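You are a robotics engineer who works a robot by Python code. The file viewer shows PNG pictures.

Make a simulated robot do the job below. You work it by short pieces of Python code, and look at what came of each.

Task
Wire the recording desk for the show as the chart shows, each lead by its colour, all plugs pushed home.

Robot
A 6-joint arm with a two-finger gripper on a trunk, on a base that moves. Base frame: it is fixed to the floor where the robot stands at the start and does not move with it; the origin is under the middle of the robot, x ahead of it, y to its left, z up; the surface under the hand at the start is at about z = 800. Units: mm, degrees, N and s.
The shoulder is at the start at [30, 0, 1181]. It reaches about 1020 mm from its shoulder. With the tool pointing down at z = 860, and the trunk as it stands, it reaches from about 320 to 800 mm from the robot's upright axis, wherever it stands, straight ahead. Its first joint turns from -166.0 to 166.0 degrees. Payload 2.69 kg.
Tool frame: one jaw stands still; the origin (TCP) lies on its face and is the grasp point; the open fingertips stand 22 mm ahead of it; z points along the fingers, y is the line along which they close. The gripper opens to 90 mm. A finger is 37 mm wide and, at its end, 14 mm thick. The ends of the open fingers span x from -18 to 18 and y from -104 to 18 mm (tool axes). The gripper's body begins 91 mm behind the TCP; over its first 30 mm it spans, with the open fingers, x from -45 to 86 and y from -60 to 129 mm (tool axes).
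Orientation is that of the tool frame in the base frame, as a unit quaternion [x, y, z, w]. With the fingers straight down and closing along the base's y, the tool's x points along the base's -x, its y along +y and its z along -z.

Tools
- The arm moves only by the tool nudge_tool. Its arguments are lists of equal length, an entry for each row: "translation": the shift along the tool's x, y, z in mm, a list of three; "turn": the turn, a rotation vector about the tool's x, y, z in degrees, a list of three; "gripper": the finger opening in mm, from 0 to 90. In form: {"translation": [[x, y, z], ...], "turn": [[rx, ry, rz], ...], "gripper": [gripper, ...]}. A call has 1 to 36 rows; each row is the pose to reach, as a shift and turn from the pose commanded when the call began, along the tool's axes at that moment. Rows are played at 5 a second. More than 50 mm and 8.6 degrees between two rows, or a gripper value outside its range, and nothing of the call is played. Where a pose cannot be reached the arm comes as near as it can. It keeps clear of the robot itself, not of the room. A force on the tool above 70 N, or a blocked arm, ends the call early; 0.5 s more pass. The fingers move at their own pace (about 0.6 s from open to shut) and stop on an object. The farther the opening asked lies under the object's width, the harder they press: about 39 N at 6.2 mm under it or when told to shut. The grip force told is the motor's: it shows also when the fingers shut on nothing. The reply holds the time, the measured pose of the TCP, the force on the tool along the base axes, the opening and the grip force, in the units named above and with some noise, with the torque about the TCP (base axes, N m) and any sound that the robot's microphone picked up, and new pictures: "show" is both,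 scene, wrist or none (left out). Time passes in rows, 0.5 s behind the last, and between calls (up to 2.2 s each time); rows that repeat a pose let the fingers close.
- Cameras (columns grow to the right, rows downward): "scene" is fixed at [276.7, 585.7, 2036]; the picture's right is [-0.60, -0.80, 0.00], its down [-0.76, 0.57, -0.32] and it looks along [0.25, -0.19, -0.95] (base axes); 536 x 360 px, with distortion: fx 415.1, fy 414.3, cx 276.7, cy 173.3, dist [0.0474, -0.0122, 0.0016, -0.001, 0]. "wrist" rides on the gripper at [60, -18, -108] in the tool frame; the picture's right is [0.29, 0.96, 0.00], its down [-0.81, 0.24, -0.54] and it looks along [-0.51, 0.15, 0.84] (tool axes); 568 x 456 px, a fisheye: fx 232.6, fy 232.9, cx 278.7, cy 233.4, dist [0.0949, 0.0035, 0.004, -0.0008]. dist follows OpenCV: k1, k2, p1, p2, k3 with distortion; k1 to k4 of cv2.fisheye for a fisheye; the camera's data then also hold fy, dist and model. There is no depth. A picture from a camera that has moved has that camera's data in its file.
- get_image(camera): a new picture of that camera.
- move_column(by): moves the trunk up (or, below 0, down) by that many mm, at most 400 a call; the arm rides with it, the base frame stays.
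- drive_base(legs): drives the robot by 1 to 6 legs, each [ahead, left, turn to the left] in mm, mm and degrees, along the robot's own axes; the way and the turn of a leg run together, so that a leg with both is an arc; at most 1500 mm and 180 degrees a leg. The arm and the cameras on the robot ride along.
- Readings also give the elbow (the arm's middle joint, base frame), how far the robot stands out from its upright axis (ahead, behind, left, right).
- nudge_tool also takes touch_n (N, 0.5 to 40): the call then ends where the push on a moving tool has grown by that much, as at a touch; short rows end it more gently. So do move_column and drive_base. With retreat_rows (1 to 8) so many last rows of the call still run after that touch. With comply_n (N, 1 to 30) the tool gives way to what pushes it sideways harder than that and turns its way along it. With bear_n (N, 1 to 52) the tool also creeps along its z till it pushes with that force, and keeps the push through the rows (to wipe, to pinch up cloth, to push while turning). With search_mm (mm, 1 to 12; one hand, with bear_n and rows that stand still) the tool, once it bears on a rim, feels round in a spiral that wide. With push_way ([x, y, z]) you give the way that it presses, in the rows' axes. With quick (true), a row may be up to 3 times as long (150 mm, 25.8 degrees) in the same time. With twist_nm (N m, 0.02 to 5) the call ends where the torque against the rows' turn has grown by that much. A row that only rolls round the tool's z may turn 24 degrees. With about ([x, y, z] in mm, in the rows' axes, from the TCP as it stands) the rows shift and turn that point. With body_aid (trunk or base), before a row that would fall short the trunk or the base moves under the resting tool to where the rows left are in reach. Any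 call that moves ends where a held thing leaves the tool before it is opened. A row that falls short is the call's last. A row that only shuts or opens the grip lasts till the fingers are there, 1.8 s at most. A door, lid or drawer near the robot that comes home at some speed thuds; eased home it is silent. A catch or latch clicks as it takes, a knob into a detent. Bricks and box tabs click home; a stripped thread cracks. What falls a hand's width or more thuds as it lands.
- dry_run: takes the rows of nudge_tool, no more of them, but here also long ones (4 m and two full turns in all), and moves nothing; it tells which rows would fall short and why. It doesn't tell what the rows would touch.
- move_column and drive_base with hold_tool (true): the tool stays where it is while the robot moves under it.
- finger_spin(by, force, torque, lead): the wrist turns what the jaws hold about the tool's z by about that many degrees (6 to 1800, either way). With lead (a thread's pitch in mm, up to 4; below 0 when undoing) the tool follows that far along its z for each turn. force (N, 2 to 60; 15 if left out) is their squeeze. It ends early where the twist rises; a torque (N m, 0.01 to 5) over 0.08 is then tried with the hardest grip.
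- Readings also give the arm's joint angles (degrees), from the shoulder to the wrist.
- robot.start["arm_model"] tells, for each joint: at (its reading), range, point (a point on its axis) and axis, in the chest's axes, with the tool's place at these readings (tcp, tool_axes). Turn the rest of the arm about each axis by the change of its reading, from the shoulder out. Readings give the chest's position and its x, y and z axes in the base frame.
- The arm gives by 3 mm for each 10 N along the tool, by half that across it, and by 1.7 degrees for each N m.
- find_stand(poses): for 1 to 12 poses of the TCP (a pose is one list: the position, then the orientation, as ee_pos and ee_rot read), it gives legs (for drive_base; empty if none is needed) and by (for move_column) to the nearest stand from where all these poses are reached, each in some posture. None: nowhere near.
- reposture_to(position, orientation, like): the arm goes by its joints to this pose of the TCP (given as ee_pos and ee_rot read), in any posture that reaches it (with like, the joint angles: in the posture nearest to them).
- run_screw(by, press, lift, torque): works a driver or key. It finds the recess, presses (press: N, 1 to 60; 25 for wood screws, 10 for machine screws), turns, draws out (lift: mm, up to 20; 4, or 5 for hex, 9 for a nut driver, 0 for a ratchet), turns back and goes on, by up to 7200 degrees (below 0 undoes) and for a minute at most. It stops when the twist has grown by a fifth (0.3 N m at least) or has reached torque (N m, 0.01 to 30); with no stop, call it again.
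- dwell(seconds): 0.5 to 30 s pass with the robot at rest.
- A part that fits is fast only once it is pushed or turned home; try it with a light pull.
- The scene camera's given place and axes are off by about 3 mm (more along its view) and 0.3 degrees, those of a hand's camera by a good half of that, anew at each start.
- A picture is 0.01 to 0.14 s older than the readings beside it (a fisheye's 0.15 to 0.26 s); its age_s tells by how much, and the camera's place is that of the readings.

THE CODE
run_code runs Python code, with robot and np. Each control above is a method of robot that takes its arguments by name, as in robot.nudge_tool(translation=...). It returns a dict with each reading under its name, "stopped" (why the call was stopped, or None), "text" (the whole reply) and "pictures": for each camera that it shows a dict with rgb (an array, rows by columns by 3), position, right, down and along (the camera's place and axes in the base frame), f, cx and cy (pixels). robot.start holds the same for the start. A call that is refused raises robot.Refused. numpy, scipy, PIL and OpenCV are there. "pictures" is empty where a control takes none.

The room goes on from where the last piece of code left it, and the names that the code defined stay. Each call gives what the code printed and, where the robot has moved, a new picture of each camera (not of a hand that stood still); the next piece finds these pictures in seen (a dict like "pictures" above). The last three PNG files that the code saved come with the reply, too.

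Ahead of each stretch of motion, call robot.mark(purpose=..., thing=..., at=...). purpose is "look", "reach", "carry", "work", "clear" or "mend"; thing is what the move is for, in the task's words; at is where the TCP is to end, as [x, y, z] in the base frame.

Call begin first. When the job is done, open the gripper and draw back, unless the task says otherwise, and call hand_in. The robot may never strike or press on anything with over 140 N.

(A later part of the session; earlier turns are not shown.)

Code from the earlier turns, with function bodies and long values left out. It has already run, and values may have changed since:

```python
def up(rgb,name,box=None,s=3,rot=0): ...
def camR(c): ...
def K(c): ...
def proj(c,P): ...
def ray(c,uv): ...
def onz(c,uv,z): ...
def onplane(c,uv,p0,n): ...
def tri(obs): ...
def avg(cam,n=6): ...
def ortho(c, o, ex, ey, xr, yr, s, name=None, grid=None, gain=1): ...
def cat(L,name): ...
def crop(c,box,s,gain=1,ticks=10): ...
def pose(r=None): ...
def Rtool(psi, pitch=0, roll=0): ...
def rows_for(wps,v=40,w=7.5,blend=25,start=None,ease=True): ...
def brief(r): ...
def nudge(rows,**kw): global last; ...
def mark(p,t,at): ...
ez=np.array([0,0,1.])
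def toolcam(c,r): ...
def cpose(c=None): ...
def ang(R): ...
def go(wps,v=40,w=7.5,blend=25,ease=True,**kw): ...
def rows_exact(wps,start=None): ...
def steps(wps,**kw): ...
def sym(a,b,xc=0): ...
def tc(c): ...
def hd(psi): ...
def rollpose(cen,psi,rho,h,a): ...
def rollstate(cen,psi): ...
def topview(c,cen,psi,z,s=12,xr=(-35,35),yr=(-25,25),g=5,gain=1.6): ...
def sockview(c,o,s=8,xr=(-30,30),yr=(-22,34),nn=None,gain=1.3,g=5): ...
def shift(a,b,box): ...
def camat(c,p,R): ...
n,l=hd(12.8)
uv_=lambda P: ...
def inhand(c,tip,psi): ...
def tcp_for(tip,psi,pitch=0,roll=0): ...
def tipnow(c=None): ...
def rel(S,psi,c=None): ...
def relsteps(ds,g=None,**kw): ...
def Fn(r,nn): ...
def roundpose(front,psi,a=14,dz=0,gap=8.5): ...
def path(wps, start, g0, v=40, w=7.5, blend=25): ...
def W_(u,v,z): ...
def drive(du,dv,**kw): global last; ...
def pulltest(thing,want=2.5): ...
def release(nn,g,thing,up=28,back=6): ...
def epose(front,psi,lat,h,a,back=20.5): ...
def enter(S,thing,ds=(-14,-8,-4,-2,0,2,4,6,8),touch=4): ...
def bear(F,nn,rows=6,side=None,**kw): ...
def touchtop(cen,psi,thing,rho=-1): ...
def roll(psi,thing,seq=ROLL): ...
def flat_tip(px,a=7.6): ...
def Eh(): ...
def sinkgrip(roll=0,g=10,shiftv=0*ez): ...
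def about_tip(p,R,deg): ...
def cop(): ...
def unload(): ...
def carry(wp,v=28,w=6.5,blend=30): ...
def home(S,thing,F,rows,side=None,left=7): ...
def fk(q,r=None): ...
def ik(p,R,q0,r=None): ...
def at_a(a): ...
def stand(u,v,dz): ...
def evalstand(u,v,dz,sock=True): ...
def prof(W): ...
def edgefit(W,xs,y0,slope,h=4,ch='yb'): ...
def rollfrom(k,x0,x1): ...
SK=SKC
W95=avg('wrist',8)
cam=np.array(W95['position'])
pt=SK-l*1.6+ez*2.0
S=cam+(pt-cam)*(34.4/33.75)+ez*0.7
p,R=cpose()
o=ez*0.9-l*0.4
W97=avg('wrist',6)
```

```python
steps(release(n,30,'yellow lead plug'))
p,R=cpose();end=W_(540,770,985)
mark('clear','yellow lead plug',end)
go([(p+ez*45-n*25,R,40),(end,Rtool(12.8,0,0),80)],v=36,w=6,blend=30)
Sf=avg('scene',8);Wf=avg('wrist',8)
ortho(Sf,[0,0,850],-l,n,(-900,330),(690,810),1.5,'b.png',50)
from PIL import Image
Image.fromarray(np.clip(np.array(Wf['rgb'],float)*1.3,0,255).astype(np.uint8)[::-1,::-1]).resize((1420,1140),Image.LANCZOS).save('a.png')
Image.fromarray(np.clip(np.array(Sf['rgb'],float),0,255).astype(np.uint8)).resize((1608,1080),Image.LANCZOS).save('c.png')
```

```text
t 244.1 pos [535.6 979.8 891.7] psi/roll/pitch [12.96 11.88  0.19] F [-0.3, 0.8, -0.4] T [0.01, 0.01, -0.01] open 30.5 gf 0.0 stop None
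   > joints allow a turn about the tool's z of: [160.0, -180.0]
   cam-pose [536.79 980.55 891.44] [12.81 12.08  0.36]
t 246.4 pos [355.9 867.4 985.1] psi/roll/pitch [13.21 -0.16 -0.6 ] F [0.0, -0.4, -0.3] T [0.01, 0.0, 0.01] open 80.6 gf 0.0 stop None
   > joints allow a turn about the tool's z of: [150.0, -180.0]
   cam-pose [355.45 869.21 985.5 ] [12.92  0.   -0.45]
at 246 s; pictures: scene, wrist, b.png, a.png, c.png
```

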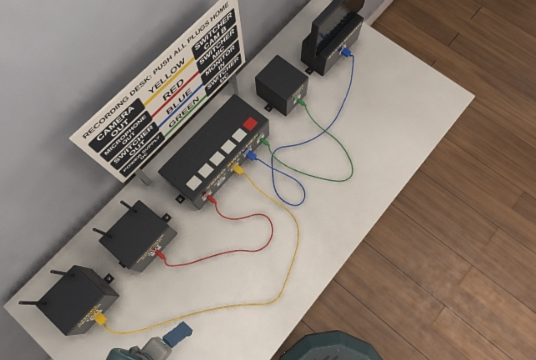

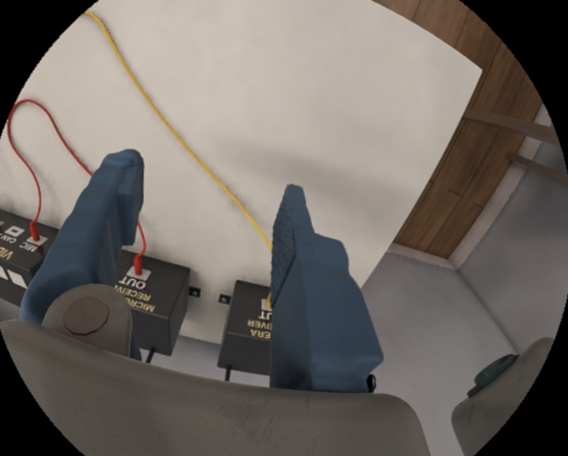

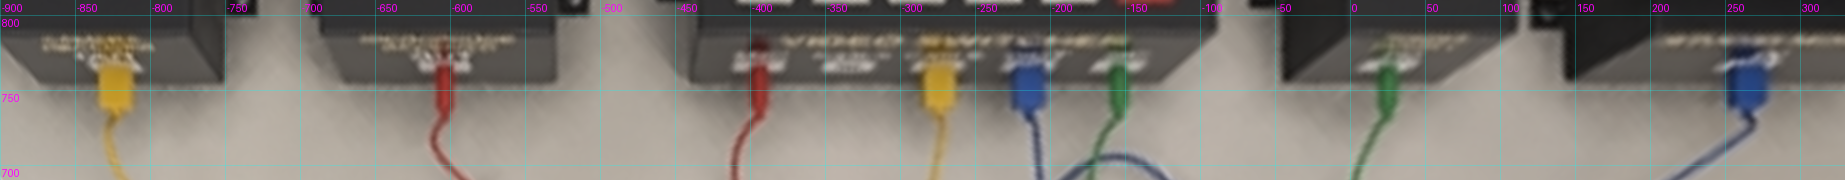

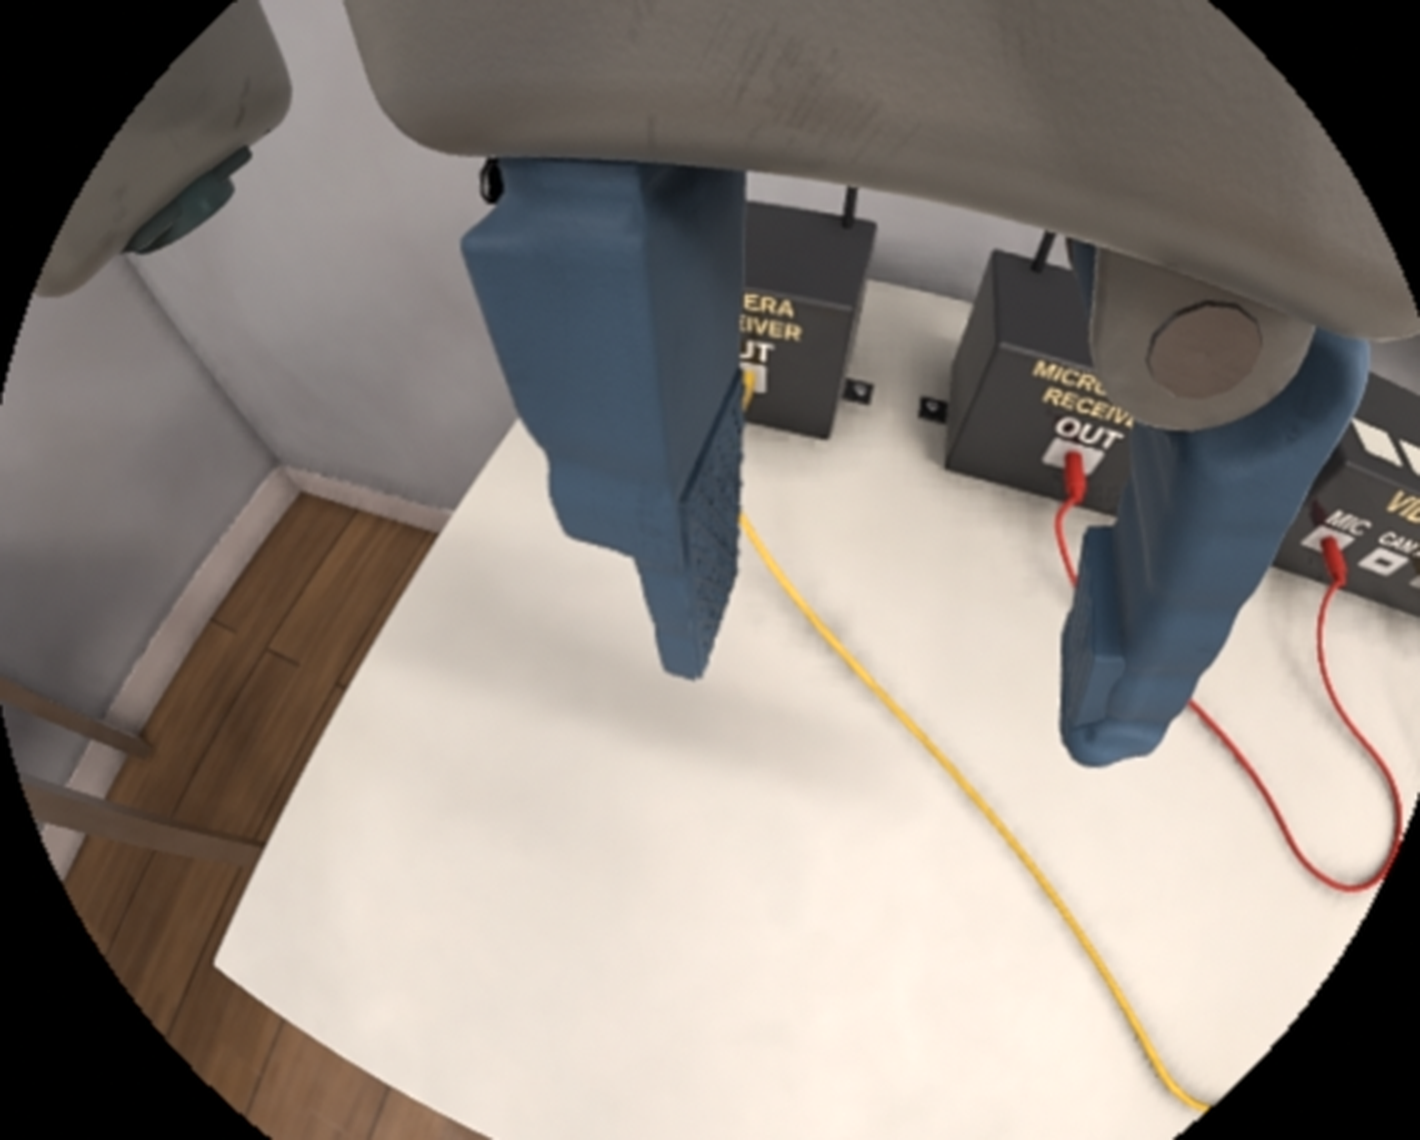

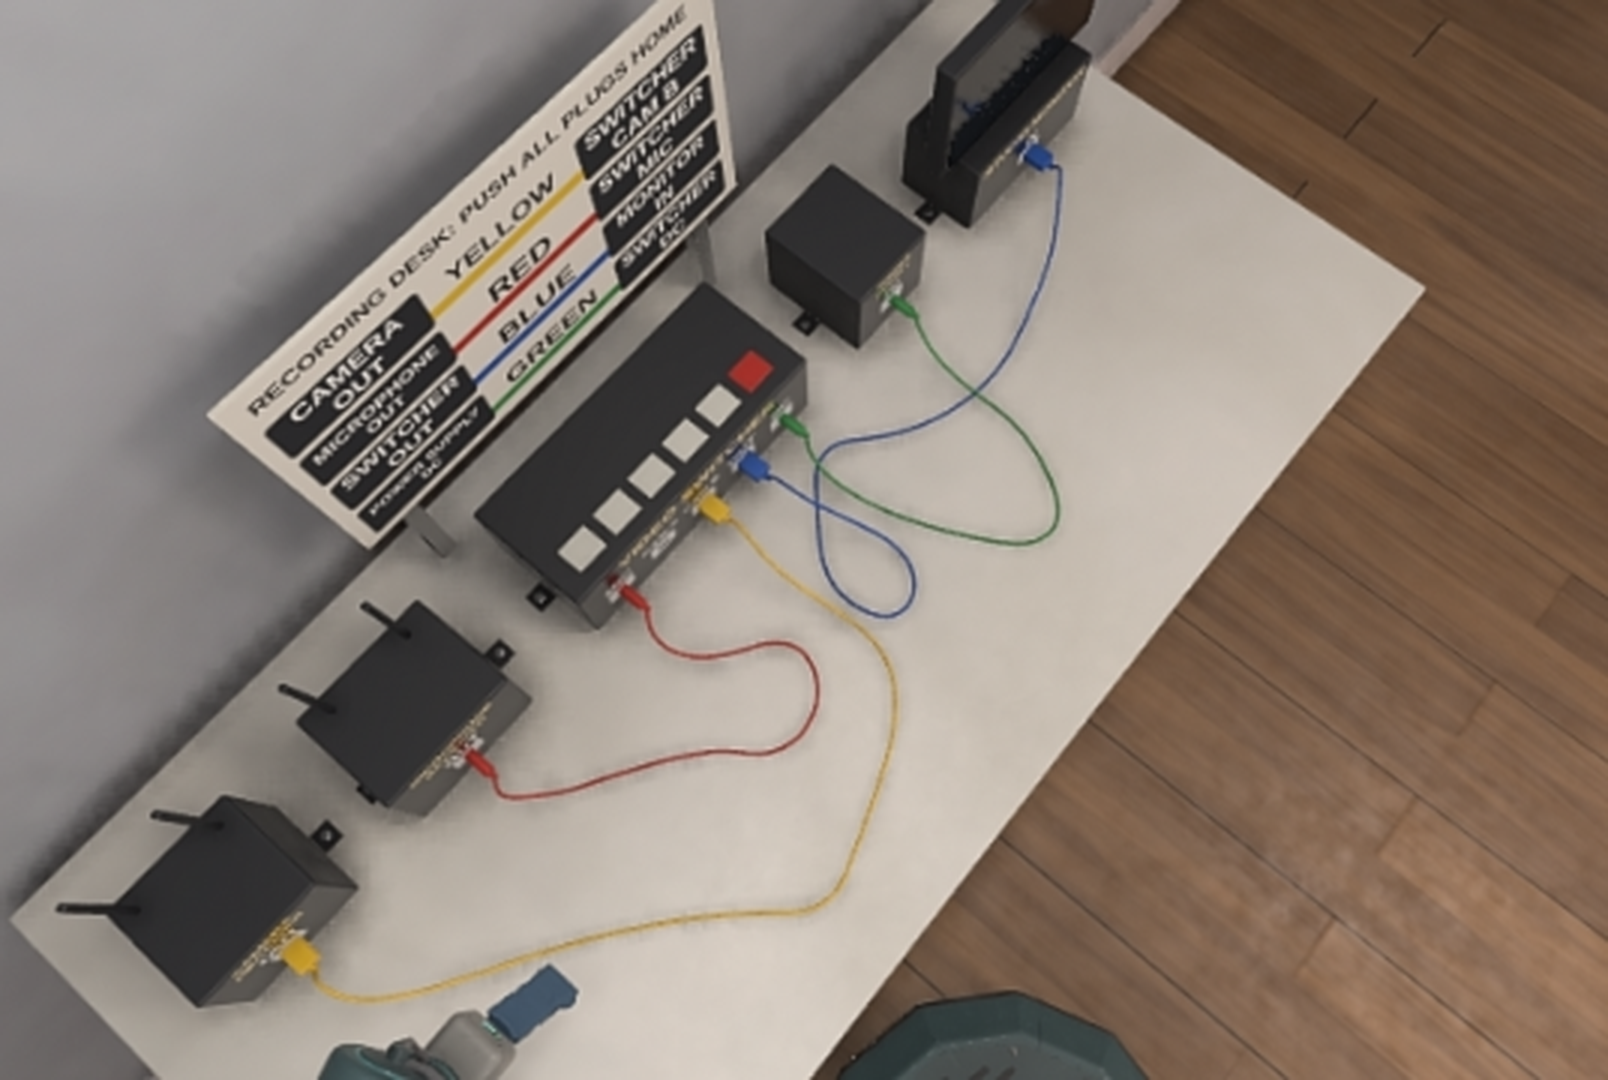

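Request:
hand_in()

```text
Handed in.
```

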